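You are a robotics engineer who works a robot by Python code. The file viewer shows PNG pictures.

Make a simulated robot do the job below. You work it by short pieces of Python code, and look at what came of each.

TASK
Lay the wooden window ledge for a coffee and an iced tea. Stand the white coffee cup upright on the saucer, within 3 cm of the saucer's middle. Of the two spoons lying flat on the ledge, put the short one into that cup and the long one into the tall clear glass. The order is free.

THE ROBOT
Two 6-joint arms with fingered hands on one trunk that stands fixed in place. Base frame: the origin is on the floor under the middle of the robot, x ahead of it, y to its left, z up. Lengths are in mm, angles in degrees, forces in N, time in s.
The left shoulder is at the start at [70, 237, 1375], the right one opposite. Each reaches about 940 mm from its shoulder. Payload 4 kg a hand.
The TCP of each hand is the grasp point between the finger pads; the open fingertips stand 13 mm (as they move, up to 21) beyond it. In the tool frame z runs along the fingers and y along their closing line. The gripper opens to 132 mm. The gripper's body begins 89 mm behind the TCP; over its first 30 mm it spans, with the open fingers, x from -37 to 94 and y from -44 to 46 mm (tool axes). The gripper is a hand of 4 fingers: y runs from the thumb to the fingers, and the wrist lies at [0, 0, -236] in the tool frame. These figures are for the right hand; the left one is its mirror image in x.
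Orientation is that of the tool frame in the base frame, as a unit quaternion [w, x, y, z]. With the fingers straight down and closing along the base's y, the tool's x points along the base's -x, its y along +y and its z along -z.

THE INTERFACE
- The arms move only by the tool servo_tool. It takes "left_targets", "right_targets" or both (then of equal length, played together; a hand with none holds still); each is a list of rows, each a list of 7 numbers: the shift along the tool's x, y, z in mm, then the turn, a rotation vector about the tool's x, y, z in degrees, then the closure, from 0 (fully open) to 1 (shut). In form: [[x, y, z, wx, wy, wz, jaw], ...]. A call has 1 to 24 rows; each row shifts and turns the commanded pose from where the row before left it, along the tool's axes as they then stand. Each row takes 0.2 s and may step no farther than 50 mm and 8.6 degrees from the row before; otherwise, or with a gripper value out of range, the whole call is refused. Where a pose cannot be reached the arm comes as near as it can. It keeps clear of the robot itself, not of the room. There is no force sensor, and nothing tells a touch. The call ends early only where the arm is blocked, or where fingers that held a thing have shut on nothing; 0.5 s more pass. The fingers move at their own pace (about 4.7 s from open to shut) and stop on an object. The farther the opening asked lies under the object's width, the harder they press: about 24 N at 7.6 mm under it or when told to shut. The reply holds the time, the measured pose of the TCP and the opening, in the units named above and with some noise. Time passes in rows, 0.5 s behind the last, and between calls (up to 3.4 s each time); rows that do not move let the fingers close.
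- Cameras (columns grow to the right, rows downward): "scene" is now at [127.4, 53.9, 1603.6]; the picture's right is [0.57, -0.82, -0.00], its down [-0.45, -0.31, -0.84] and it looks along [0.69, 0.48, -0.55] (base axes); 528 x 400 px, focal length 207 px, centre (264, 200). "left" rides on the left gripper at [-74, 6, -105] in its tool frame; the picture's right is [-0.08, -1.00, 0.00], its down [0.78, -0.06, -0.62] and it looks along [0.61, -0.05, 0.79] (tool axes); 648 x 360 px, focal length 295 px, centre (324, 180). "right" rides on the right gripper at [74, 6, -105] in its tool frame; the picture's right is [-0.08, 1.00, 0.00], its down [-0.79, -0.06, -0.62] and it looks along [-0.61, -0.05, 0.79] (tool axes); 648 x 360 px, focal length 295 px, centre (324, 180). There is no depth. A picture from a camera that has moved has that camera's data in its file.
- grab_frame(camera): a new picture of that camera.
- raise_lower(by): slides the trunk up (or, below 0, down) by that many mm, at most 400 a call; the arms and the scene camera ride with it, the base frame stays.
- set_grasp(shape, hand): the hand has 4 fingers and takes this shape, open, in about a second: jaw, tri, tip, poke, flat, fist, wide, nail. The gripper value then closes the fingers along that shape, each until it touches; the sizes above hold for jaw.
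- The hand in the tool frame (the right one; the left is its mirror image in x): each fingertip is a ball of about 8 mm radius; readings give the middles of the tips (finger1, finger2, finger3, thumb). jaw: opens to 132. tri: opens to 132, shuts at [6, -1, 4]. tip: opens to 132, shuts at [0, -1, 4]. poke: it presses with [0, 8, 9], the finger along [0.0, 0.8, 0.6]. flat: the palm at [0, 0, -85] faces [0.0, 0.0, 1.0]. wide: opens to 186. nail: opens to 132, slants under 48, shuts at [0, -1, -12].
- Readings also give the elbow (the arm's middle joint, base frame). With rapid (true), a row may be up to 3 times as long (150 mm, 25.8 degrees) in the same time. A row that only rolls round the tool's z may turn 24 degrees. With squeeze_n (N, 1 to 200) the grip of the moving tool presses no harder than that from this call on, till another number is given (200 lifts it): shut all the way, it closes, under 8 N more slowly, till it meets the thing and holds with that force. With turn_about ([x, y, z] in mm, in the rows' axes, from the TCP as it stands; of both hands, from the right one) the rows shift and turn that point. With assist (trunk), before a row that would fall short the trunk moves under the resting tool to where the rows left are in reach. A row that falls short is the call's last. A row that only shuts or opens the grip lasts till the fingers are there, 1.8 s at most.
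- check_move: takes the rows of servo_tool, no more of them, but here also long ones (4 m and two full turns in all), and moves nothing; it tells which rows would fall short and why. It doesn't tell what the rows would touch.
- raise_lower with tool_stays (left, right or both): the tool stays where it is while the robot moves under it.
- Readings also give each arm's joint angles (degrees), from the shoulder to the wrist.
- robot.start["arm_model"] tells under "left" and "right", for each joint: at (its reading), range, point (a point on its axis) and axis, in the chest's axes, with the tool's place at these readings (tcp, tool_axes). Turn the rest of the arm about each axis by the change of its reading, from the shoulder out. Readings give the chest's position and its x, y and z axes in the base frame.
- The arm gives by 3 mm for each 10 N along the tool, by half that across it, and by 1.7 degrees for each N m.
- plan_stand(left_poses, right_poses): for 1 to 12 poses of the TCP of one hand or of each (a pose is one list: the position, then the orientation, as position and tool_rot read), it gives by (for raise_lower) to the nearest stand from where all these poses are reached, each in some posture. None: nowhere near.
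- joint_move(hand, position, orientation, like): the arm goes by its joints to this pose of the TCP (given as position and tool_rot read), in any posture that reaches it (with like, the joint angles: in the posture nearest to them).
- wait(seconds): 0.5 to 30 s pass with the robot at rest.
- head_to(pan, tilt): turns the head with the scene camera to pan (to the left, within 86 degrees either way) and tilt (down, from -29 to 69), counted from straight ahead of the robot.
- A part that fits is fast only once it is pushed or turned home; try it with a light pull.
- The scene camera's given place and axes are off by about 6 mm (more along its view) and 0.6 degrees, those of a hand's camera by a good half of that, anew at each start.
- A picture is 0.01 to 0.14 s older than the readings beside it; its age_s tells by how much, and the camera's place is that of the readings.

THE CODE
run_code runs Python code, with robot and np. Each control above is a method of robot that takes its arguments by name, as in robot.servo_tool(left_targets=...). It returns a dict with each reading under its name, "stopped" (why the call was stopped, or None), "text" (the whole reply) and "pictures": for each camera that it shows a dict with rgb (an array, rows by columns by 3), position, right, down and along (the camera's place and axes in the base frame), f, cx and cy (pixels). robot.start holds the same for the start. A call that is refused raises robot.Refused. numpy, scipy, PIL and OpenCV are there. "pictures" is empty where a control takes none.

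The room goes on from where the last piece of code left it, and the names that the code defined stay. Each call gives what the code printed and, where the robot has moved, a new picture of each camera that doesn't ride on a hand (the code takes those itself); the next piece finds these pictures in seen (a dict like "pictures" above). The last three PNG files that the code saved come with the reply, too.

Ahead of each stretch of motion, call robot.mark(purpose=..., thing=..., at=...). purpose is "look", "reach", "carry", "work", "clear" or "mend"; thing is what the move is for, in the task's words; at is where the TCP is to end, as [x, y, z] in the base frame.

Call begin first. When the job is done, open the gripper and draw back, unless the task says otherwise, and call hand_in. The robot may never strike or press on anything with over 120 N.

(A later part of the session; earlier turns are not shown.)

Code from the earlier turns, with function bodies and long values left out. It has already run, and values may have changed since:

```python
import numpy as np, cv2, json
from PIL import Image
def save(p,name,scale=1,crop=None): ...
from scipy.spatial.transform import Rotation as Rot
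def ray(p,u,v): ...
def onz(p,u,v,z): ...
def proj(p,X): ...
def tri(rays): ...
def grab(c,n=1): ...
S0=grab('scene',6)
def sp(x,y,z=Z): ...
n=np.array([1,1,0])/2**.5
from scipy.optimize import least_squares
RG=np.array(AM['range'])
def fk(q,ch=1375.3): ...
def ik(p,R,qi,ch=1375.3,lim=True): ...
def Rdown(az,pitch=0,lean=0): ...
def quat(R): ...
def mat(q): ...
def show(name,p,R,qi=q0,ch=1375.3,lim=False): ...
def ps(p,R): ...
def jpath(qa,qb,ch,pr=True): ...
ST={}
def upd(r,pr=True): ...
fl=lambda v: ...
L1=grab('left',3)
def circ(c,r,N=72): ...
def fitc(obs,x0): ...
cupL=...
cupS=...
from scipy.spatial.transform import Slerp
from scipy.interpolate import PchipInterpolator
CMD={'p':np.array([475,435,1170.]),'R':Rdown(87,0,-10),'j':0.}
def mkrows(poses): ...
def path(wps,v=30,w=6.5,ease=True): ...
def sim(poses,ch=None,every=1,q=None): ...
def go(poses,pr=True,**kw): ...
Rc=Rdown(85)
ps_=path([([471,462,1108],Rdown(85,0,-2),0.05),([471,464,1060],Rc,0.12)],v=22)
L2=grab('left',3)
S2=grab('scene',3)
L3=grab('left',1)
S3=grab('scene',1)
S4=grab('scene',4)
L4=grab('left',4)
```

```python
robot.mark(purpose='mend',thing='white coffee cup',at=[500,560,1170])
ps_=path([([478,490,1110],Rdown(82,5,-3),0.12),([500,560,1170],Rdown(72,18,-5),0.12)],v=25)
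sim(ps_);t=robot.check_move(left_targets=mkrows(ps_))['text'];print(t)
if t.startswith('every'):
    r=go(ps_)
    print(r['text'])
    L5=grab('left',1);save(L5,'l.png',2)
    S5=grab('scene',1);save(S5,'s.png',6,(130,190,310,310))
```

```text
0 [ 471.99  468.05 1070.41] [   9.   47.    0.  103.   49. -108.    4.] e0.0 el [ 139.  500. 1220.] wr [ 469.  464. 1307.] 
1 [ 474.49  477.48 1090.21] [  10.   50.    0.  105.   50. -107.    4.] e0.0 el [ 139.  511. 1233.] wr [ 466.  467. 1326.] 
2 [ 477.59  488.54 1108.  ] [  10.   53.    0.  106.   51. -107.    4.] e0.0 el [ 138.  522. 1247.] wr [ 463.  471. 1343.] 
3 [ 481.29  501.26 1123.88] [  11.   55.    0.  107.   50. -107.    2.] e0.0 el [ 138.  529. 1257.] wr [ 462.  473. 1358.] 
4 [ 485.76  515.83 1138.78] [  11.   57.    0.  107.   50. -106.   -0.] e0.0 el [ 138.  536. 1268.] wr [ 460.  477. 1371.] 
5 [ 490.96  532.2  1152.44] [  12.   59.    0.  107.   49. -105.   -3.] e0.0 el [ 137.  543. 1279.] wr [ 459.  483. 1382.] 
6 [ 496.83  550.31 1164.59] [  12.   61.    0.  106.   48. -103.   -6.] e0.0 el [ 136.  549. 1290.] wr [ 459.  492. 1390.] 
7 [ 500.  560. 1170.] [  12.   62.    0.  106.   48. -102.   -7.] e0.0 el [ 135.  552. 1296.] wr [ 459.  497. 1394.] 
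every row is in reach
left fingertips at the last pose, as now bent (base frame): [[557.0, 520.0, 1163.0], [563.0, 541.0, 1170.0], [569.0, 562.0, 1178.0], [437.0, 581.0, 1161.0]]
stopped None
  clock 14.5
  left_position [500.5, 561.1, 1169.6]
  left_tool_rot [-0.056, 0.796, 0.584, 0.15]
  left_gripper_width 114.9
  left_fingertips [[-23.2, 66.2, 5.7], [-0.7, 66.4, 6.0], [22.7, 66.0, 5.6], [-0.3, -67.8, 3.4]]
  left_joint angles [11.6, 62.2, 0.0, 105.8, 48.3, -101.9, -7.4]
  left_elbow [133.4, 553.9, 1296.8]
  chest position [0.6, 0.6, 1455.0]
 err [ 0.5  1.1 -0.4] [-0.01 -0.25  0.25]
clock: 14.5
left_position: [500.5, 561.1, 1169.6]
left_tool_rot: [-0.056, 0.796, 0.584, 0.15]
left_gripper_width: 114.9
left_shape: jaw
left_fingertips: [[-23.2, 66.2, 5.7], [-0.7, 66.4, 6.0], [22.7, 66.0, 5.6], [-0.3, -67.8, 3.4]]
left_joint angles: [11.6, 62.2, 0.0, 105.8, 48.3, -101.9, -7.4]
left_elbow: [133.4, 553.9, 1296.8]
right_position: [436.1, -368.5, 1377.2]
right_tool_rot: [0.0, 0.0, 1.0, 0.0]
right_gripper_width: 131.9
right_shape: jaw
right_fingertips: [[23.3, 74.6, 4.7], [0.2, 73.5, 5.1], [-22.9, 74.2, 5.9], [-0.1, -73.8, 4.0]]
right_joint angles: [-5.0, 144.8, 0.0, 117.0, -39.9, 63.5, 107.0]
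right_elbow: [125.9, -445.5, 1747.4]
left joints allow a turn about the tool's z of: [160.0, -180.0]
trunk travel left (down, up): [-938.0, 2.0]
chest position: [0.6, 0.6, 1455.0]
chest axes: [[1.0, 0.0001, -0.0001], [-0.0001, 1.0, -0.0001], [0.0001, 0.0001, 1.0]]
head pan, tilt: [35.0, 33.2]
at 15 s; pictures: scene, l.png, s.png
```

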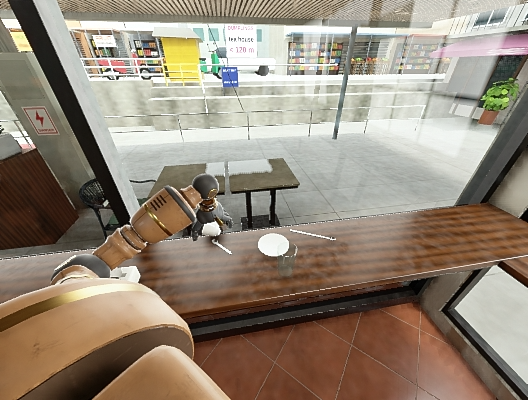

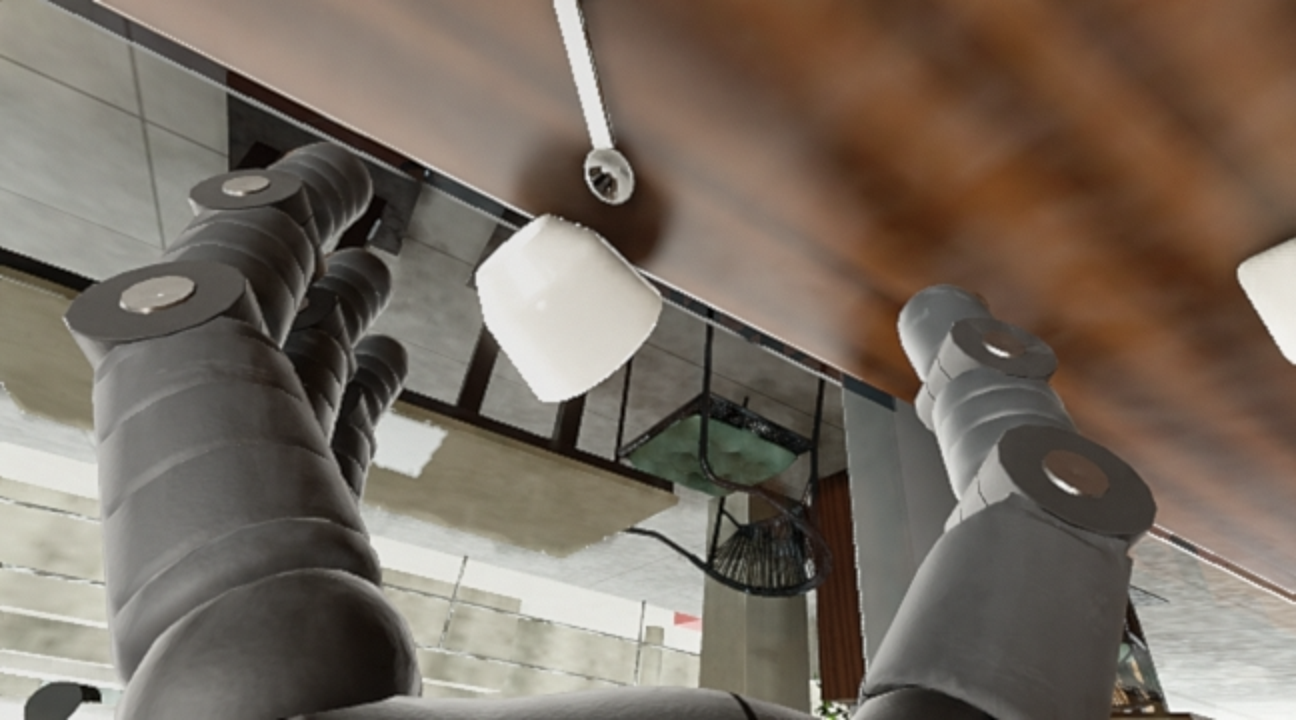

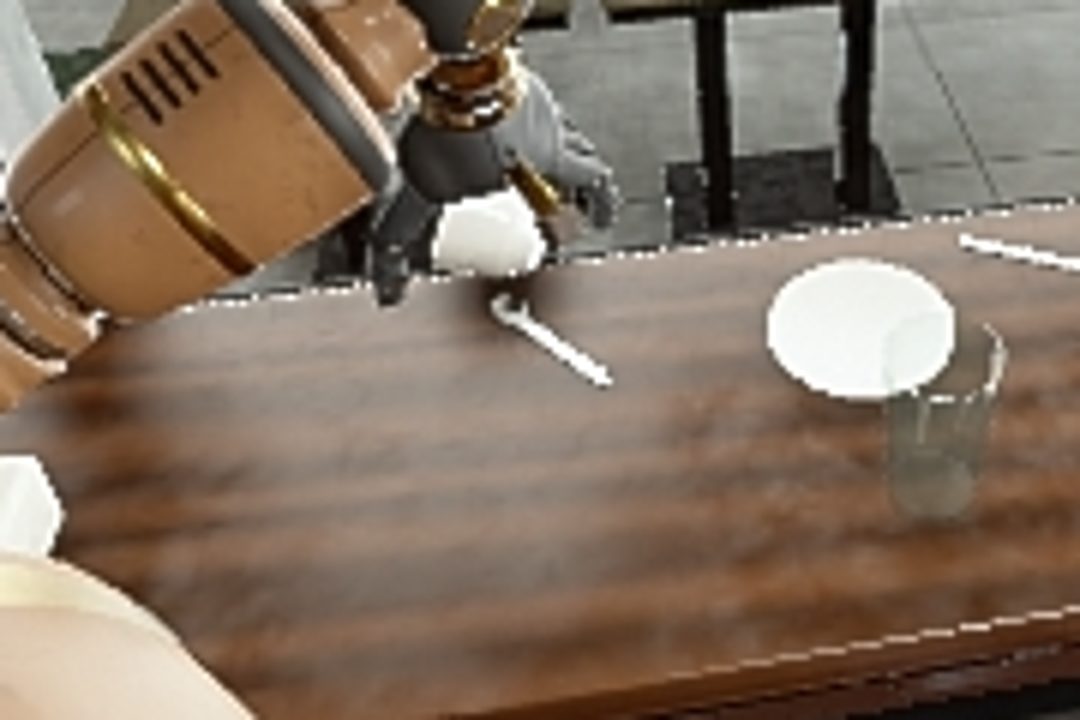

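```python
L5=grab('left',5);S5=grab('scene',5)
save(L5,'l.png',8,(220,90,350,215))
save(L5,'l2.png',6,(380,160,520,360))
save(S5,'s.png',20,(190,210,240,260))
print({k:v for k,v in L5.items() if k!='rgb'})
```

```text
{'position': array([ 467. ,  462.4, 1248.2]), 'right': array([-0.96,  0.24, -0.11]), 'down': array([0.05, 0.57, 0.82]), 'along': array([ 0.26,  0.78, -0.56]), 'f': 295.4, 'cx': 324.0, 'cy': 180.0, 'age_s': 0.041}
at 15 s; pictures: l.png, l2.png, s.png
```

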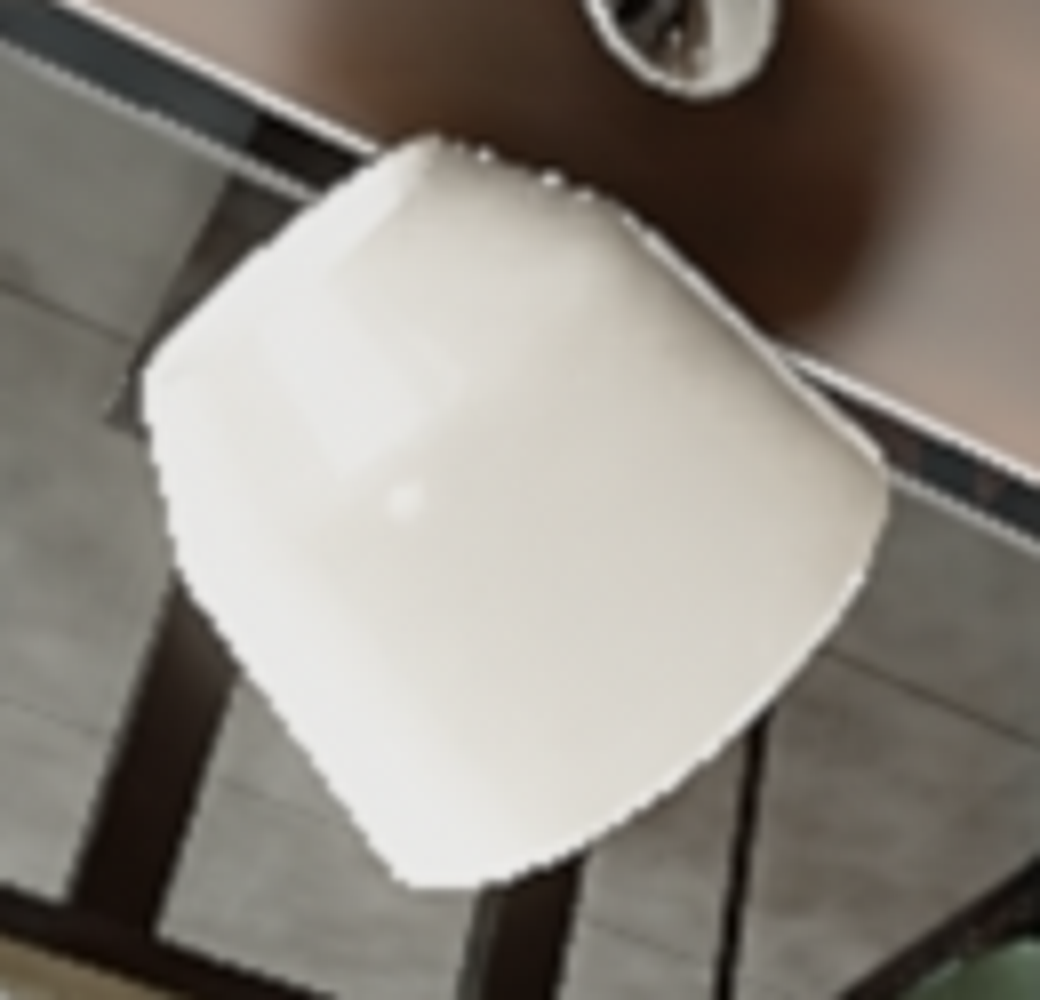

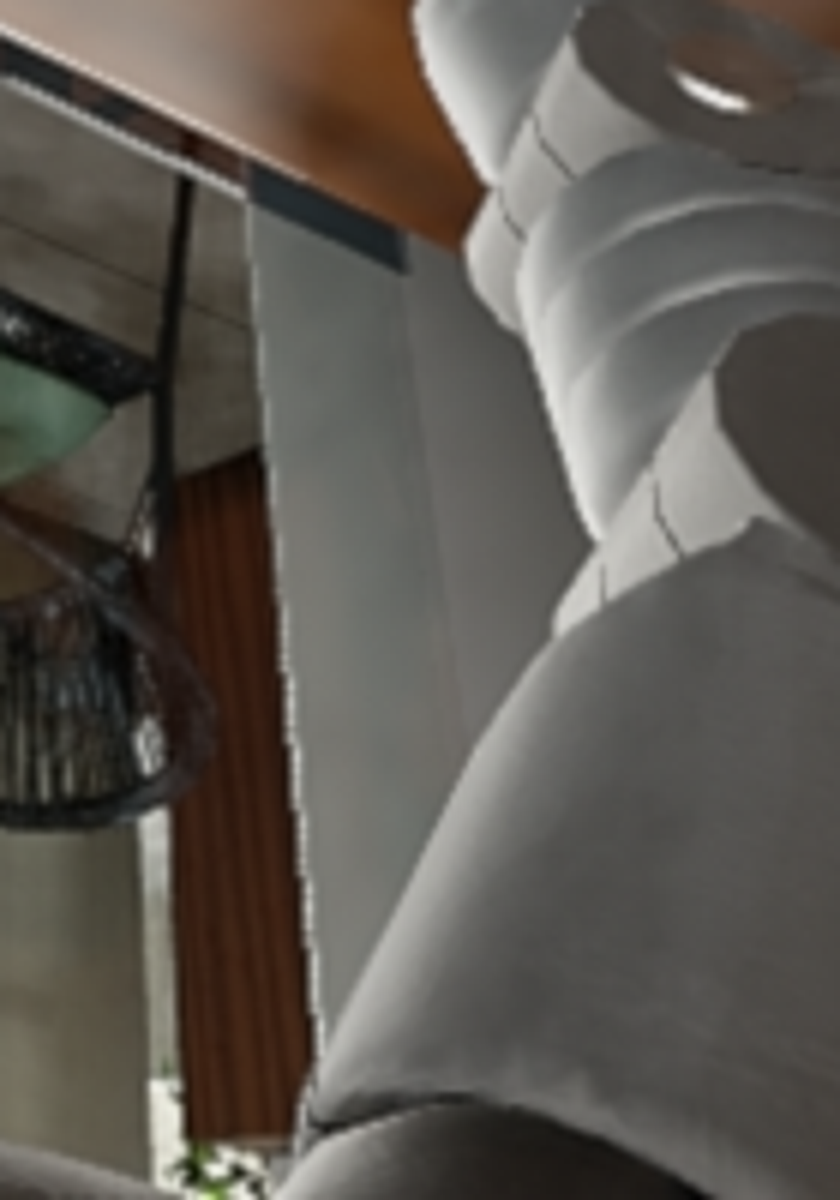

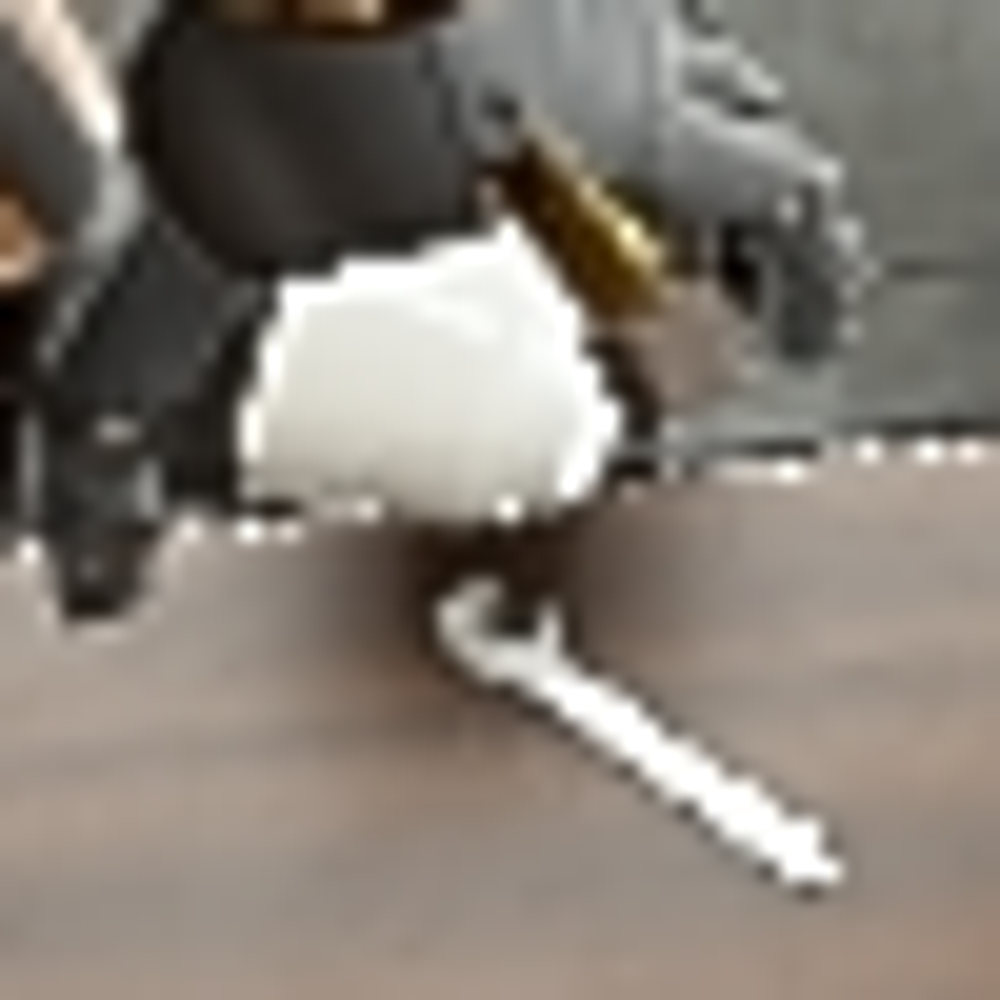

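```python
from scipy.spatial import ConvexHull
tt=np.array([1,-1,0])/2**.5
def cuppts(b,ax,prof,N=48):
    ax=ax/np.linalg.norm(ax);u=np.cross(ax,[.3,.1,.9]);u/=np.linalg.norm(u);v=np.cross(ax,u)
    a=np.linspace(0,2*np.pi,N,endpoint=False)
    return np.concatenate([b+h*ax+r*(np.outer(np.cos(a),u)+np.outer(np.sin(a),v)) for h,r in prof])
def hulld(p,X,uv):
    E=ConvexHull(proj(p,X)).equations
    return (uv@E[:,:2].T+E[:,2]).max(1)
def axv(az,el): az,el=np.radians([az,el]);return np.array([np.cos(az)*np.cos(el),np.sin(az)*np.cos(el),np.sin(el)])
o5=np.array([(425,135),(520,165),(610,203),(700,280),(790,365),(880,452),(889,500),(865,580),(790,680),(680,785),(560,865),(470,888),(402,882),(300,738),(240,655),(178,565),(160,470),(141,375),(170,335),(270,243),(370,165)])/8+[220,90]
o4=np.array([(170,528),(230,543),(295,565),(380,625),(480,720),(585,820),(603,865)])/8+[180,240]
oS=np.array([(240,430),(262,340),(283,290),(520,225),(585,330),(622,420),(590,500),(470,525)])/20+[190,210]
o1=np.array([(185,750),(215,610),(300,510),(420,430),(500,390),(570,378),(680,400),(760,460),(830,560),(890,670),(908,790),(860,920),(740,1040),(560,1092),(380,1045),(240,910)])/6+[260,0]
def prof(x): return [(0,x[0]),(x[1],x[2]),(x[3],x[4])]
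def f(x):
    X=cuppts(x[:3],axv(x[3],x[4]),prof(x[5:10]))
    X1=cuppts(np.array([x[10],x[11],1012]),np.array([0,0,1.]),prof(x[5:10]))
    return np.r_[hulld(L5,X,o5),hulld(L4,X,o4),.5*hulld(S5,X,oS+x[12:14]),hulld(L1,X1,o1),.5*hulld(S0,X1[-48:],cupS+x[12:14]),hulld(L1,X1[-48:],cupL)]
s=least_squares(f,[590,670,1040,130,0,24,18,36,72,44,471,464,0,0]);x=s.x;print(x,np.abs(s.fun).mean())
CB=x[:3].copy();CA=axv(x[3],x[4]);PROF=prof(x[5:10])
X=cuppts(CB,CA,PROF)
for i in range(3):
    Y=X[48*i:48*i+48];print('ring',PROF[i],Y.mean(0),'n',(Y@n).min(),(Y@n).max(),'z',Y[:,2].min(),Y[:,2].max(),'t',Y.mean(0)@tt)
print('back edge',[round(onz(L5,u/2,v/2,1012)@n,1) for u,v in [(100,2),(530,217),(835,372),(1290,597)]])
print('spoon',onz(L5,608/2,176/2,1018))
# mullion side face
for u,v in [(380+250/6,160+200/6),(380+315/6,160+1000/6),(380+408/6,160+270/6),(380+462/6,160+720/6)]:
    o,d=ray(L5,u,v);Xm=o+d*(-378-o@tt)/(d@tt);print('mull',Xm@n,Xm[2])
for u,v in [(70+525/8,140+715/8),(70+585/8,140+705/8),(70+632/8,140+690/8),(70+205/8,140),(70+285/8,140),(70+345/8,140)]:
    o,d=ray(S0,u,v);Xm=o+d*(-378-o@tt)/(d@tt);print('mullS',Xm@n,Xm[2])
def overlay(p,Xs,name,scale,crop):
    im=np.array(Image.fromarray(p['rgb'].astype(np.uint8)).crop(crop).resize(((crop[2]-crop[0])*scale,(crop[3]-crop[1])*scale),Image.BICUBIC))
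    for u,v in proj(p,Xs): cv2.circle(im,(int((u-crop[0])*scale),int((v-crop[1])*scale)),2,(255,0,0),-1)
    Image.fromarray(im).save(name)
overlay(L5,X,'l.png',6,(220,90,350,215));overlay(L4,X,'l2.png',6,(150,240,310,360));overlay(S5,X,'s.png',14,(190,210,240,260))
```

```text
[ 605.34  644.57 1043.58  113.89   11.91   10.38    2.3    31.43   68.04
   44.21  471.36  465.01   -0.88   -0.39] 0.5960511725978334
ring (0, np.float64(10.376525873013042)) [ 605.34  644.57 1043.58] n 874.1077780117234 893.5294709281907 z 1033.4360354136727 1053.7154414736608 t -27.742303793052166
ring (np.float64(2.304303230571357), np.float64(31.427854211124682)) [ 604.42  646.63 1044.05] n 855.2189917113668 914.0423533048104 z 1013.3406362834261 1074.7617925491343 t -29.845709118151433
ring (np.float64(68.04282340217054), np.float64(44.21039722906843)) [ 578.37  705.45 1057.62] n 866.4230648301127 949.1714499067725 z 1014.4144871765551 1100.8172590149977 t -89.85289548085724
back edge [np.float64(890.0), np.float64(890.7), np.float64(893.7), np.float64(894.2)]
spoon [ 554.35  629.35 1018.  ]
mull 991.4718112026359 927.1632570458312
mull 994.2077817028579 1160.9133200194005
mull 937.4623907224704 976.7193764362751
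mull 940.967427847832 1102.2245746971707
mullS 895.3544644316843 1005.7577565401924
mullS 955.2382287505516 961.6916824416741
mullS 1012.7732714714136 924.8679268941505
mullS 895.6180369844975 1395.0789681426368
mullS 952.2945308024315 1377.9847110403337
mullS 1001.2981710543545 1363.2046713980424
at 15 s; pictures: l.png, l2.png, s.png
```

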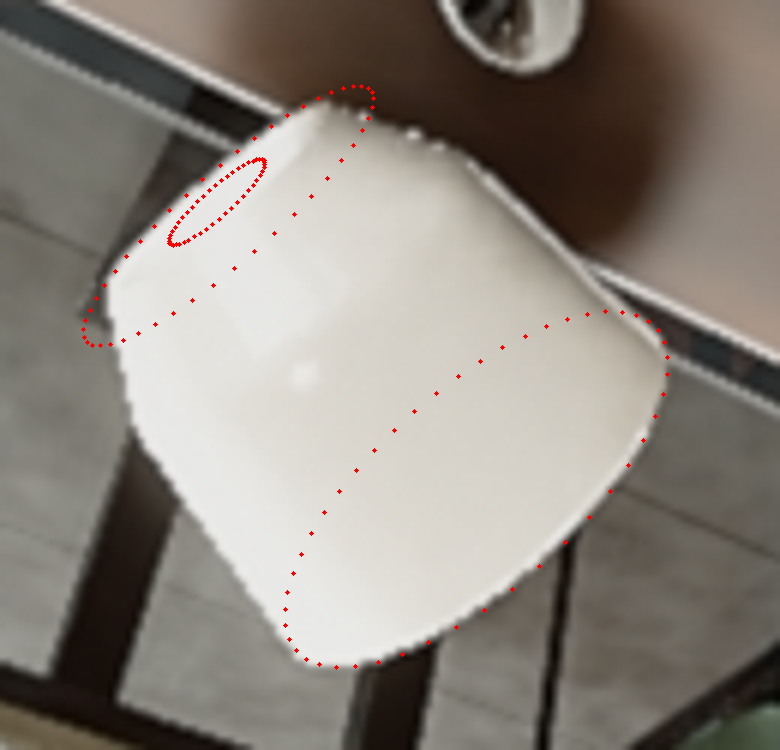

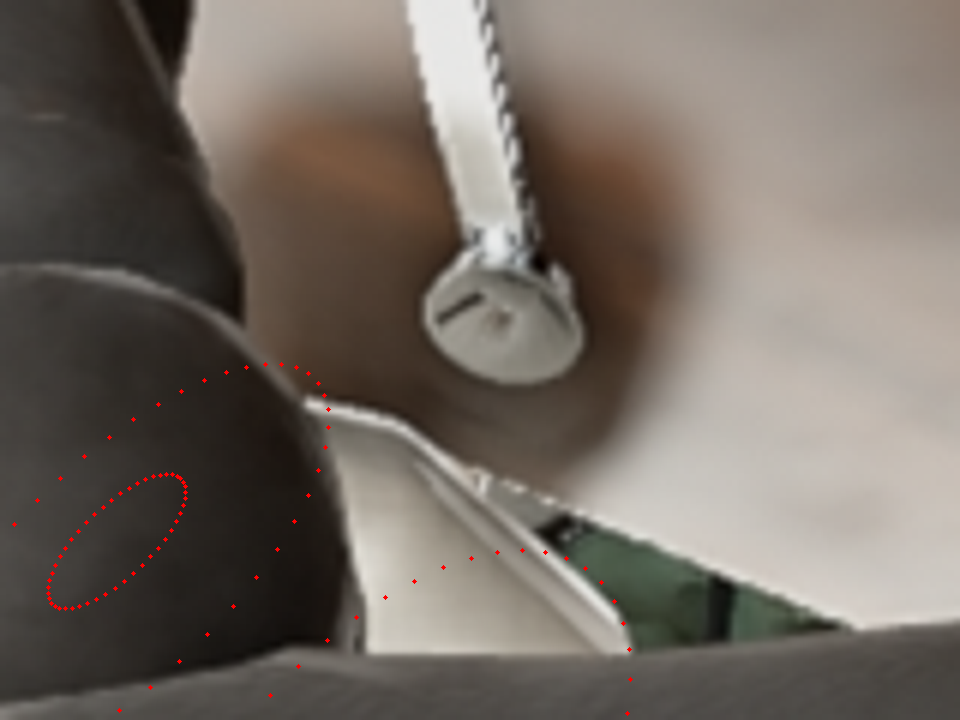

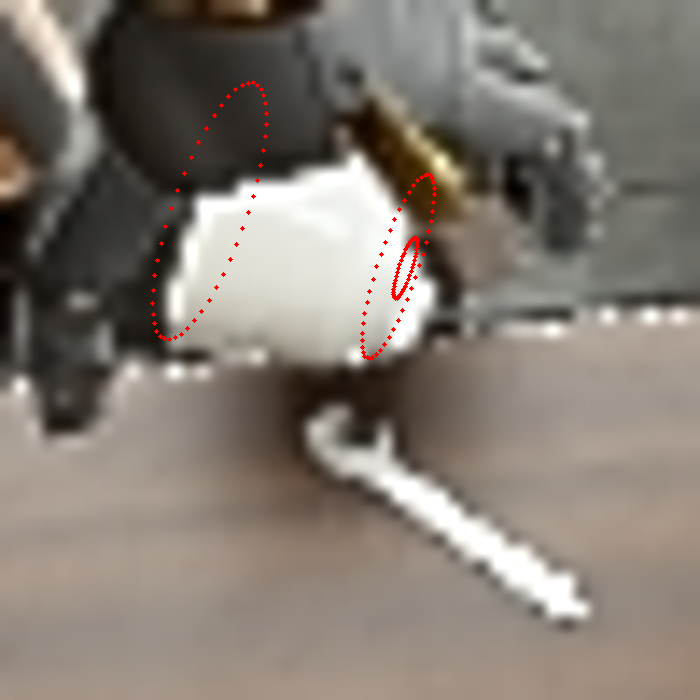

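```python
oS=np.array([(240,430),(262,340),(622,420),(590,500),(470,525)])/20+[190,210]
s=least_squares(f,[605,645,1043,114,10,24,18,36,70,44,471,464,0,0]);x=s.x;print(x,np.abs(s.fun).mean())
CB=x[:3].copy();CA=axv(x[3],x[4]);PROF=prof(x[5:10])
X=cuppts(CB,CA,PROF)
for i in range(3):
    Y=X[48*i:48*i+48];print('ring',np.array(PROF[i]),Y.mean(0),'n',np.array([(Y@n).min(),(Y@n).max()]),'z',np.array([Y[:,2].min(),Y[:,2].max()]),'t',Y.mean(0)@tt)
overlay(L5,X,'l.png',6,(220,90,350,215));overlay(L1,cuppts(np.array([x[10],x[11],1012]),np.array([0,0,1.]),PROF),'l2.png',4,(260,0,430,240));overlay(S5,X,'s.png',14,(190,210,240,260))
```

```text
[ 604.97  645.34 1042.44  113.88   13.64   25.83   19.96   36.53   67.93
   44.17  471.38  465.32   -1.22   -0.23] 0.2935576310332584
ring [ 0.   25.83] [ 604.97  645.34 1042.44] n [859.91 908.29] z [1017.37 1067.51] t -28.54001261050657
ring [19.96 36.53] [ 597.12  663.07 1047.15] n [856.88 925.3 ] z [1011.69 1082.6 ] t -46.63224718426505
ring [67.93 44.17] [ 578.25  705.7  1058.46] n [866.52 949.26] z [1015.59 1101.33] t -90.1217173287012
at 15 s; pictures: l.png, l2.png, s.png
```

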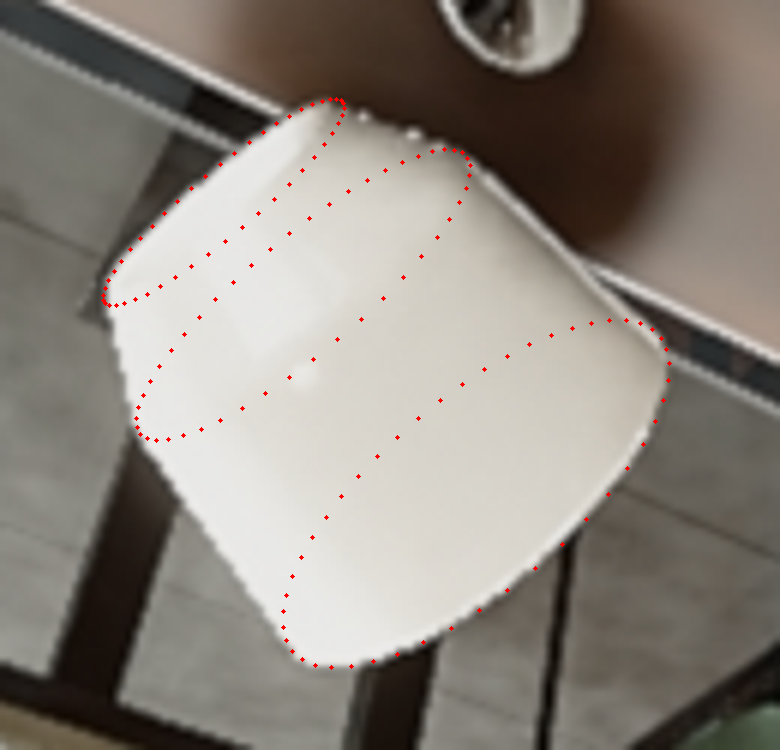

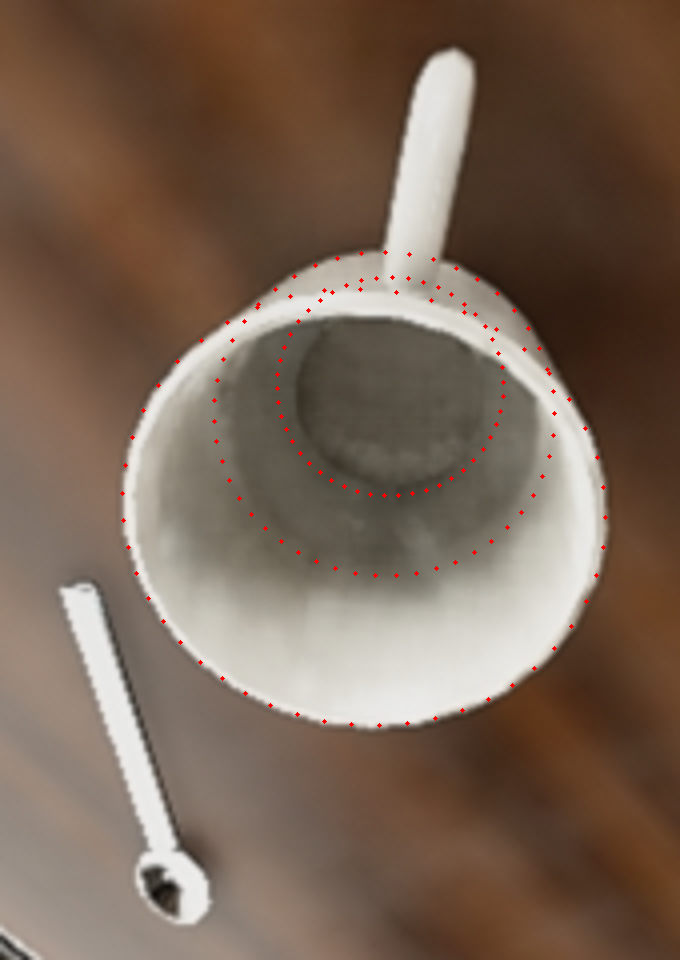

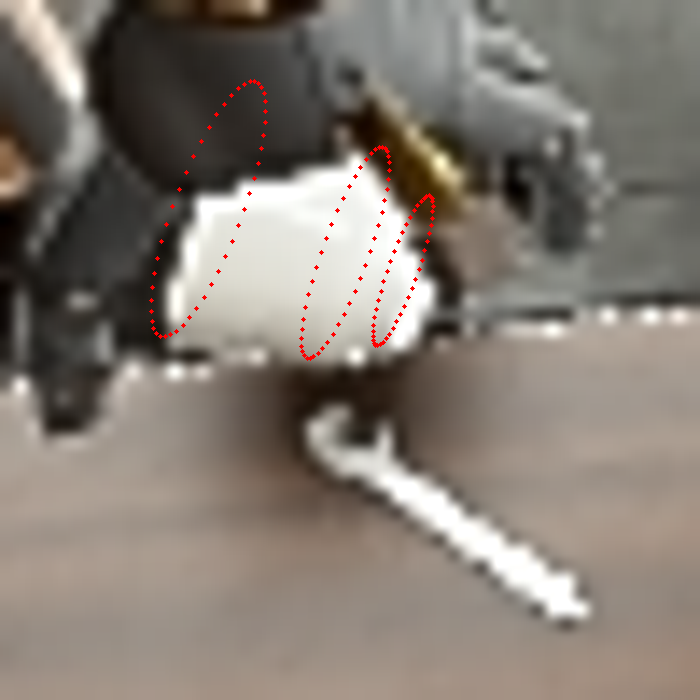

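```python
def cupgrasp(CB,CA,h=40,phi=31,pit=20):
    w=np.cross(CA,[0,0,1.]);w/=np.linalg.norm(w);u=np.cross(w,CA)
    ph,p=np.radians([phi,pit])
    z0=np.sin(ph)*w-np.cos(ph)*u;y=-(np.cos(ph)*w+np.sin(ph)*u)
    z=np.cos(p)*z0-np.sin(p)*CA
    return CB+h*CA-5*z,np.c_[np.cross(y,z),y,z]
Pg,Rg=cupgrasp(CB,CA);print(Pg,Rg)
qc=np.array(ST['left_joint angles'])
for ch in [1455,1375]:
  for back in [0,70,110]:
    qg=show('grasp %d %d'%(ch,back),Pg-back*Rg[:,2],Rg,qc+[0,0,0,-20,20,20,160],ch)
for x_,y_ in [(-23,55),(0,55),(23,55),(0,-55)]:
    T=Pg+Rg@[x_,y_,5];d=T-CB;h=d@CA;print(T,'n',round(T@n+8,1),'z',round(T[2]-8,1),'h',round(h,1),'gap',round(np.linalg.norm(d-h*CA)-8-np.interp(h,*np.array(PROF).T),1))
for az in [130,145,160,175]:
    show('place %d'%az,[690,398,1059],Rdown(az,-70),qg,1455)
```

```text
[ 586.74  680.55 1056.19] [[ 0.24 -0.83  0.5 ]
 [-0.97 -0.24  0.07]
 [ 0.06 -0.5  -0.86]]
grasp 1455 0 [ 14.96  55.77   0.    67.5   59.29 -62.08 174.77] 0.0 elbow [ 151.94  532.93 1268.61] wrist [ 468.47  664.95 1260.28] n 484 801
grasp 1455 70 [  0.26  72.18   0.    80.6   73.25 -57.13 185.46] 0.0 elbow [ 101.41  577.81 1345.71] wrist [ 433.45  660.35 1320.72] n 480 773
grasp 1455 110 [-15.57  90.02   0.    84.31  90.73 -45.7  189.2 ] 7.9 elbow [  99.76  595.03 1446.98] wrist [ 424.24  660.09 1356.64] n 491 767
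grasp 1375 0 [ 16.09  62.7    0.    74.11  63.32 -68.33 180.02] 0.0 elbow [ 145.29  555.08 1226.01] wrist [ 468.47  664.95 1260.28] n 495 801
grasp 1375 70 [ -8.54  90.02   0.    84.26  89.8  -51.26 189.34] 0.1 elbow [ 100.55  595.03 1370.73] wrist [ 433.59  660.38 1320.75] n 492 774
grasp 1375 110 [ -2.16  90.02   0.    83.85  89.88 -61.   188.57] 16.7 elbow [ 100.87  595.03 1374.21] wrist [ 436.94  662.75 1361.59] n 492 778
[ 537.98  690.2  1022.89] n 876.5 z 1014.9 h 61.6 gap 4.4
[ 543.43  667.9  1024.34] n 864.5 z 1016.3 h 40.0 gap 7.3
[ 548.87  645.6  1025.8 ] n 852.6 z 1017.8 h 18.4 gap 11.9
[ 635.05  693.86 1079.4 ] n 947.7 z 1071.4 h 40.0 gap 7.3
place 130 [ 28.2   33.36   0.    49.73 100.28 -69.9    0.17] 0.0 elbow [ 238.72  433.68 1206.29] wrist [ 547.22  568.2  1139.83] n 475 789
place 145 [ 15.38  34.49   0.    68.98  98.2  -48.98  15.33] 0.0 elbow [ 178.2   439.54 1178.77] wrist [ 508.03  525.44 1139.82] n 437 731
place 160 [  7.81  32.8    0.    81.76  80.07 -31.79  38.2 ] 0.0 elbow [ 141.6   430.71 1161.05] wrist [ 481.25  474.   1139.82] n 405 675
place 175 [  4.53  27.59   0.    89.88  38.92 -24.94  77.97] 0.0 elbow [ 125.96  402.54 1141.08] wrist [ 468.69  417.38 1139.8 ] n 374 627
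at 15 s; pictures: none, as the robot has not moved
```

```python
for pit in [5,12,20,28,35]:
  for phi in [28,33]:
    Pg,Rg=cupgrasp(CB,CA,38,phi,pit)
    for back in [0,50]:
        show('p%d phi%d b%d'%(pit,phi,back),Pg-back*Rg[:,2],Rg,np.array([15,55,0,67,-120,62,-5.]),1455)
```

```text
p5 phi28 b0 [  17.73   49.64    0.     73.54 -146.02   70.81    8.14] 0.0 elbow [ 170.15  509.71 1243.75] wrist [ 498.78  606.27 1262.69] n 481 781
p5 phi28 b50 [  12.63   56.47    0.     83.96 -140.52   75.1    14.96] 0.0 elbow [ 143.5   535.36 1268.94] wrist [ 479.88  591.19 1306.46] n 480 757
p5 phi33 b0 [  12.57   51.73    0.     77.21 -145.13   64.34   11.27] 0.0 elbow [ 148.52  517.98 1245.43] wrist [ 481.23  601.25 1252.34] n 471 765
p5 phi33 b50 [   5.53   60.39    0.     88.11 -139.39   66.96   19.99] 0.0 elbow [ 117.86  548.19 1282.01] wrist [ 458.7   585.13 1293.97] n 471 738
p12 phi28 b0 [  17.47   52.34    0.     70.52 -135.     68.08    2.83] 0.0 elbow [ 165.24  520.33 1255.81] wrist [ 488.81  633.83 1265.83] n 485 794
p12 phi28 b50 [  11.     60.62    0.     80.58 -128.29   70.02   10.24] 0.0 elbow [ 133.93  548.9  1288.63] wrist [ 467.85  624.46 1310.25] n 483 772
p12 phi33 b0 [  12.02   54.58    0.     74.21 -133.22   61.01    5.  ] 0.0 elbow [ 143.52  528.68 1258.65] wrist [ 471.58  628.9  1255.67] n 475 778
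p12 phi33 b50 [   3.02   65.13    0.     84.72 -126.05   60.38   14.42] 0.0 elbow [ 108.84  561.77 1306.4 ] wrist [ 447.06  618.51 1297.98] n 474 753
p20 phi28 b0 [  18.41   54.23    0.     65.32 -122.97   66.44   -5.41] 0.0 elbow [ 165.54  527.38 1266.38] wrist [ 479.27  666.13 1265.5 ] n 490 810
p20 phi28 b50 [  10.73   63.28    0.     74.84 -114.98   66.38    1.47] 0.0 elbow [ 130.4   556.72 1302.74] wrist [ 456.34  663.45 1309.85] n 486 792
p20 phi33 b0 [  12.77   56.46    0.     69.07 -119.78   59.13   -4.83] 0.0 elbow [ 143.96  535.34 1269.09] wrist [ 462.72  661.39 1255.74] n 480 795
p20 phi33 b50 [   2.13   67.92    0.     78.97 -110.6    55.85    3.37] 0.0 elbow [ 105.91  568.74 1321.82] wrist [ 436.36  657.73 1298.07] n 477 774
p28 phi28 b0 [  21.27   54.72    0.     57.96 -112.45   67.26  -15.44] 0.0 elbow [ 173.93  529.16 1273.71] wrist [ 471.89  698.68 1261.01] n 497 828
p28 phi28 b50 [  13.23   63.4     0.     66.87 -103.75   66.74   -9.84] 0.0 elbow [ 136.85  557.08 1306.24] wrist [ 447.43  702.74 1304.43] n 491 813
p28 phi33 b0 [  15.6    56.76    0.     61.84 -107.81   60.4   -16.52] 0.0 elbow [ 152.63  536.35 1274.45] wrist [ 456.34  694.23 1251.83] n 487 814
p28 phi33 b50 [  4.79  67.44   0.    71.04 -97.23  56.89 -10.71] 0.0 elbow [ 112.3   567.59 1320.87] wrist [ 428.66  697.37 1293.35] n 481 796
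p35 phi28 b0 [  25.96   54.07    0.     49.14 -105.61   70.26  -25.13] 0.0 elbow [ 189.89  526.79 1279.89] wrist [ 467.31  726.87 1253.72] n 507 844
p35 phi28 b50 [ 18.36  61.74   0.    57.6  -97.18  70.54 -20.44] 0.0 elbow [ 152.81  552.29 1304.1 ] wrist [ 441.9   736.77 1295.63] n 499 833
p35 phi33 b0 [ 20.29  55.83   0.    53.31 -99.96  64.33 -27.19] 0.0 elbow [ 168.81  533.14 1277.34] wrist [ 452.89  722.74 1245.21] n 496 831
p35 phi33 b50 [ 10.46  64.93   0.    61.94 -89.68  62.29 -22.81] 0.0 elbow [ 127.99  561.25 1311.64] wrist [ 424.49  731.79 1285.36] n 487 818
at 15 s; pictures: none, as the robot has not moved
```

```python
def cupframe(CA):
    w=np.cross(CA,[0,0,1.]);w/=np.linalg.norm(w);return w,np.cross(w,CA)
def cupgrasp2(h,phi,pit,dy,dz):
    P_,R_=cupgrasp(CB,CA,h,phi,pit);w,u=cupframe(CA);ph=np.radians(phi)
    return P_+dy*R_[:,1]-dz*(np.sin(ph)*w-np.cos(ph)*u),R_
def report(P_,R_,yf=55,yt=56):
    w,u=cupframe(CA);out=[]
    for x_,y_,z_ in [(-23,yf,5),(0,yf,5),(23,yf,5),(0,-yt,4)]:
        T=P_+R_@[x_,y_,z_];d=T-CB;h=d@CA
        out.append('h%.0f a%.0f g%.1f'%(h,np.degrees(np.arctan2(d@u,d@w))%360,np.linalg.norm(d-h*CA)-8-np.interp(h,*np.array(PROF).T)))
    nt=R_.T@n
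    kn=[P_@n+nt@c+r*np.hypot(nt[1],nt[2])+hw*abs(nt[0]) for c,r,hw in [([0,-yt-2,-11],10.4,9),([0,-62,-47],11.5,11)]]
    cam=P_@n+nt@[-80,0,-105]+20
    print(out,'zmin %.1f'%((P_+R_@[-23,yf,5])[2]-8),'tip n %.1f'%(P_@n+nt@[0,-yt,4]+8),'kn',np.array(kn),'cam %.0f'%cam)
for h,phi,pit,dy,dz in [(35,33,29,2,4),(35,36,29,2,6),(33,36,29,2,6),(35,38,29,2,8),(35,35,22,2,4)]:
    Pg,Rg=cupgrasp2(h,phi,pit,dy,dz);report(Pg,Rg)
    for back in [0,60]: qg=show('   ',Pg-back*Rg[:,2],Rg,np.array([15,55,0,67,70,-62,165.]),1455)
Pg,Rg=cupgrasp2(35,36,29,2,6)
qp=np.array([6,66,0,76,80,-60,158.])
jpath(qc,qp,1455)
print(Pg,Pg-60*Rg[:,2],Rg)
```

```text
['h55 a220 g7.3', 'h35 a209 g10.2', 'h15 a198 g17.2', 'h35 a38 g7.2'] zmin 1011.4 tip n 941.5 kn [943.57 936.45] cam 922
    [ 14.56  57.36   0.    62.74  73.97 -60.33 163.47] 0.0 elbow [ 148.54  538.39 1276.03] wrist [ 453.59  693.57 1252.56] n 486 811
    [  0.54  71.29   0.    73.13  88.3  -54.54 169.57] 0.0 elbow [ 102.    576.07 1340.59] wrist [ 420.21  698.36 1302.19] n 479 791
['h55 a221 g7.1', 'h35 a210 g10.4', 'h15 a199 g17.7', 'h35 a43 g7.4'] zmin 1010.8 tip n 938.3 kn [939.93 931.52] cam 919
    [ 10.84  58.87   0.    65.19  76.98 -55.84 162.74] 0.0 elbow [ 135.25  543.38 1279.17] wrist [ 443.62  690.41 1247.85] n 480 802
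    [ -6.64  75.42   0.    75.68  94.5  -46.44 168.16] 0.0 elbow [  90.26  583.47 1362.02] wrist [ 408.02  694.62 1295.97] n 476 780
['h53 a221 g7.4', 'h33 a210 g10.7', 'h13 a199 g18.8', 'h33 a43 g7.8'] zmin 1010.4 tip n 937.6 kn [939.23 930.82] cam 918
    [ 10.84  58.71   0.    65.42  76.67 -55.83 163.03] 0.0 elbow [ 135.4   542.88 1278.35] wrist [ 444.4   688.63 1247.38] n 480 801
    [ -6.47  75.2    0.    75.92  93.96 -46.53 168.56] 0.0 elbow [  90.39  583.12 1360.75] wrist [ 408.81  692.84 1295.49] n 476 779
['h55 a221 g7.0', 'h35 a210 g10.6', 'h15 a199 g18.3', 'h35 a47 g7.7'] zmin 1010.9 tip n 935.7 kn [936.94 927.69] cam 916
    [  8.24  59.99   0.    66.86  79.08 -52.68 162.21] 0.0 elbow [ 126.3   546.95 1282.34] wrist [ 436.7   688.13 1244.89] n 476 795
    [-12.64  79.16   0.    77.37 100.34 -39.91 166.41] 0.0 elbow [  85.39  588.63 1382.67] wrist [ 399.66  691.99 1291.94] n 477 772
['h56 a220 g6.9', 'h35 a211 g10.2', 'h14 a203 g17.2', 'h35 a40 g7.2'] zmin 1012.3 tip n 940.1 kn [940.77 930.19] cam 909
    [  9.74  58.16   0.    70.47  64.87 -55.76 173.81] 0.0 elbow [ 132.49  541.07 1274.22] wrist [ 452.33  663.16 1252.24] n 476 789
    [ -6.93  75.42   0.    81.84  79.06 -46.92 183.68] 0.0 elbow [  89.79  583.48 1361.93] wrist [ 418.66  660.39 1301.83] n 476 763
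[ 499.37  560.17 1170.06] z [ 0.17  0.26 -0.95] x [0.27 0.91 0.3 ] nmax 824 zmin 1138 wrist [ 458.35  498.01 1394.42]
[ 509.55  563.42 1155.21] z [ 0.2   0.19 -0.96] x [-0.1   0.98  0.17] nmax 847 zmin 1118 wrist [ 462.4   518.73 1382.51]
[ 519.4   567.73 1142.2 ] z [ 0.23  0.12 -0.97] x [-0.46  0.89 -0.  ] nmax 860 zmin 1108 wrist [ 464.75  539.75 1370.49]
[ 529.02  573.62 1131.14] z [ 0.27  0.05 -0.96] x [-0.75  0.64 -0.17] nmax 865 zmin 1094 wrist [ 465.38  560.98 1358.46]
[ 538.43  581.59 1122.06] z [ 0.31 -0.   -0.95] x [-0.91  0.27 -0.3 ] nmax 884 zmin 1091 wrist [ 464.29  582.34 1346.53]
[ 547.54  592.12 1114.92] z [ 0.36 -0.05 -0.93] x [-0.92 -0.16 -0.35] nmax 889 zmin 1080 wrist [ 461.49  603.74 1334.79]
[ 556.15  605.65 1109.65] z [ 0.42 -0.08 -0.9 ] x [-0.77 -0.57 -0.3 ] nmax 885 zmin 1061 wrist [ 456.98  625.09 1323.35]
[ 563.94  622.52 1106.11] z [ 0.48 -0.1  -0.87] x [-0.48 -0.87 -0.16] nmax 900 zmin 1050 wrist [ 450.78  646.3  1312.3 ]
[ 570.49  642.99 1104.19] z [ 0.54 -0.1  -0.84] x [-0.11 -0.99  0.05] nmax 940 zmin 1046 wrist [ 442.93  667.27 1301.73]
dev 25.066151176476797 len 139.3086740855315
[ 583.89  673.91 1058.28] [ 548.29  678.12 1106.4 ] [[ 0.12 -0.8   0.59]
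 [-0.98 -0.2  -0.07]
 [ 0.17 -0.57 -0.8 ]]
at 15 s; pictures: none, as the robot has not moved
```

```python
Pg,Rg=cupgrasp2(36,31,28,1,4);report(Pg,Rg,53,54)
qp=np.array([8,72,0,86,80,-77,160.])
jpath(qc,qp,1455)
Pp,Rp,_=fk(qp,1455)
robot.mark(purpose='mend',thing='white coffee cup',at=fl(Pg))
ok=True
for s_ in np.linspace(0,1,21):
    p,R,_=fk(qc+(qp-qc)*s_,1455);W=np.array([[-23,66,6],[23,66,6],[0,-68,4],[-85,0,-105]])@R.T+p
    if np.linalg.norm(W-(CB+38*CA),axis=1).min()<80 or (W@n).max()>915: ok=False;print('close',s_,np.linalg.norm(W-(CB+38*CA),axis=1).min(),(W@n).max())
if ok:
    upd(robot.joint_move(hand='left',position=fl(Pp),orientation=fl(quat(Rp)),like=fl(qp)))
    CMD['p'],CMD['R']=Pp,Rp
    L6=grab('left',1);save(L6,'l.png',2);overlay(L6,cuppts(CB,CA,PROF),'l2.png',2,(0,0,648,360))
```

```text
['h56 a218 g4.1', 'h36 a207 g7.1', 'h16 a196 g13.8', 'h36 a36 g6.1'] zmin 1015.0 tip n 942.2 kn [944.55 939.46] cam 924
[ 499.37  560.17 1170.06] z [ 0.17  0.26 -0.95] x [0.27 0.91 0.3 ] nmax 824 zmin 1138 wrist [ 458.35  498.01 1394.42]
[ 503.04  563.18 1163.67] z [ 0.18  0.21 -0.96] x [-0.09  0.98  0.19] nmax 842 zmin 1127 wrist [ 460.4   513.98 1390.93]
[ 506.78  566.48 1158.65] z [ 0.19  0.15 -0.97] x [-0.45  0.89  0.05] nmax 850 zmin 1124 wrist [ 461.68  530.17 1387.86]
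[ 510.7   570.2  1155.08] z [ 0.21  0.1  -0.97] x [-0.74  0.67 -0.09] nmax 849 zmin 1121 wrist [ 462.2   546.56 1385.24]
[ 514.91  574.53 1153.01] z [ 0.22  0.05 -0.97] x [-0.92  0.33 -0.2 ] nmax 862 zmin 1122 wrist [ 461.97  563.1  1383.12]
[ 519.47  579.64 1152.48] z [ 0.25 -0.   -0.97] x [-0.97 -0.07 -0.25] nmax 863 zmin 1129 wrist [ 460.99  579.75 1381.54]
[ 524.43  585.69 1153.52] z [ 0.28 -0.05 -0.96] x [-0.86 -0.46 -0.22] nmax 856 zmin 1118 wrist [ 459.28  596.45 1380.51]
[ 529.79  592.85 1156.13] z [ 0.31 -0.09 -0.95] x [-0.61 -0.78 -0.13] nmax 870 zmin 1115 wrist [ 456.85  613.16 1380.08]
[ 535.52  601.29 1160.31] z [ 0.35 -0.12 -0.93] x [-0.27 -0.96  0.02] nmax 880 zmin 1117 wrist [ 453.71  629.84 1380.26]
dev 13.276651528237917 len 63.001272956840644
stopped None
  clock 19.6
  left_position [535.0, 601.2, 1160.6]
  left_tool_rot [0.102, -0.593, 0.783, -0.156]
  left_gripper_width 115.0
  left_fingertips [[-23.2, 66.2, 5.7], [-0.7, 66.4, 6.0], [22.7, 66.0, 5.6], [-0.3, -67.8, 3.4]]
  left_joint angles [7.9, 72.1, 0.0, 85.9, 80.3, -76.9, 160.0]
  left_elbow [112.7, 578.0, 1352.3]
  chest position [-1.4, -0.4, 1454.7]
at 20 s; pictures: scene, l.png, l2.png
```

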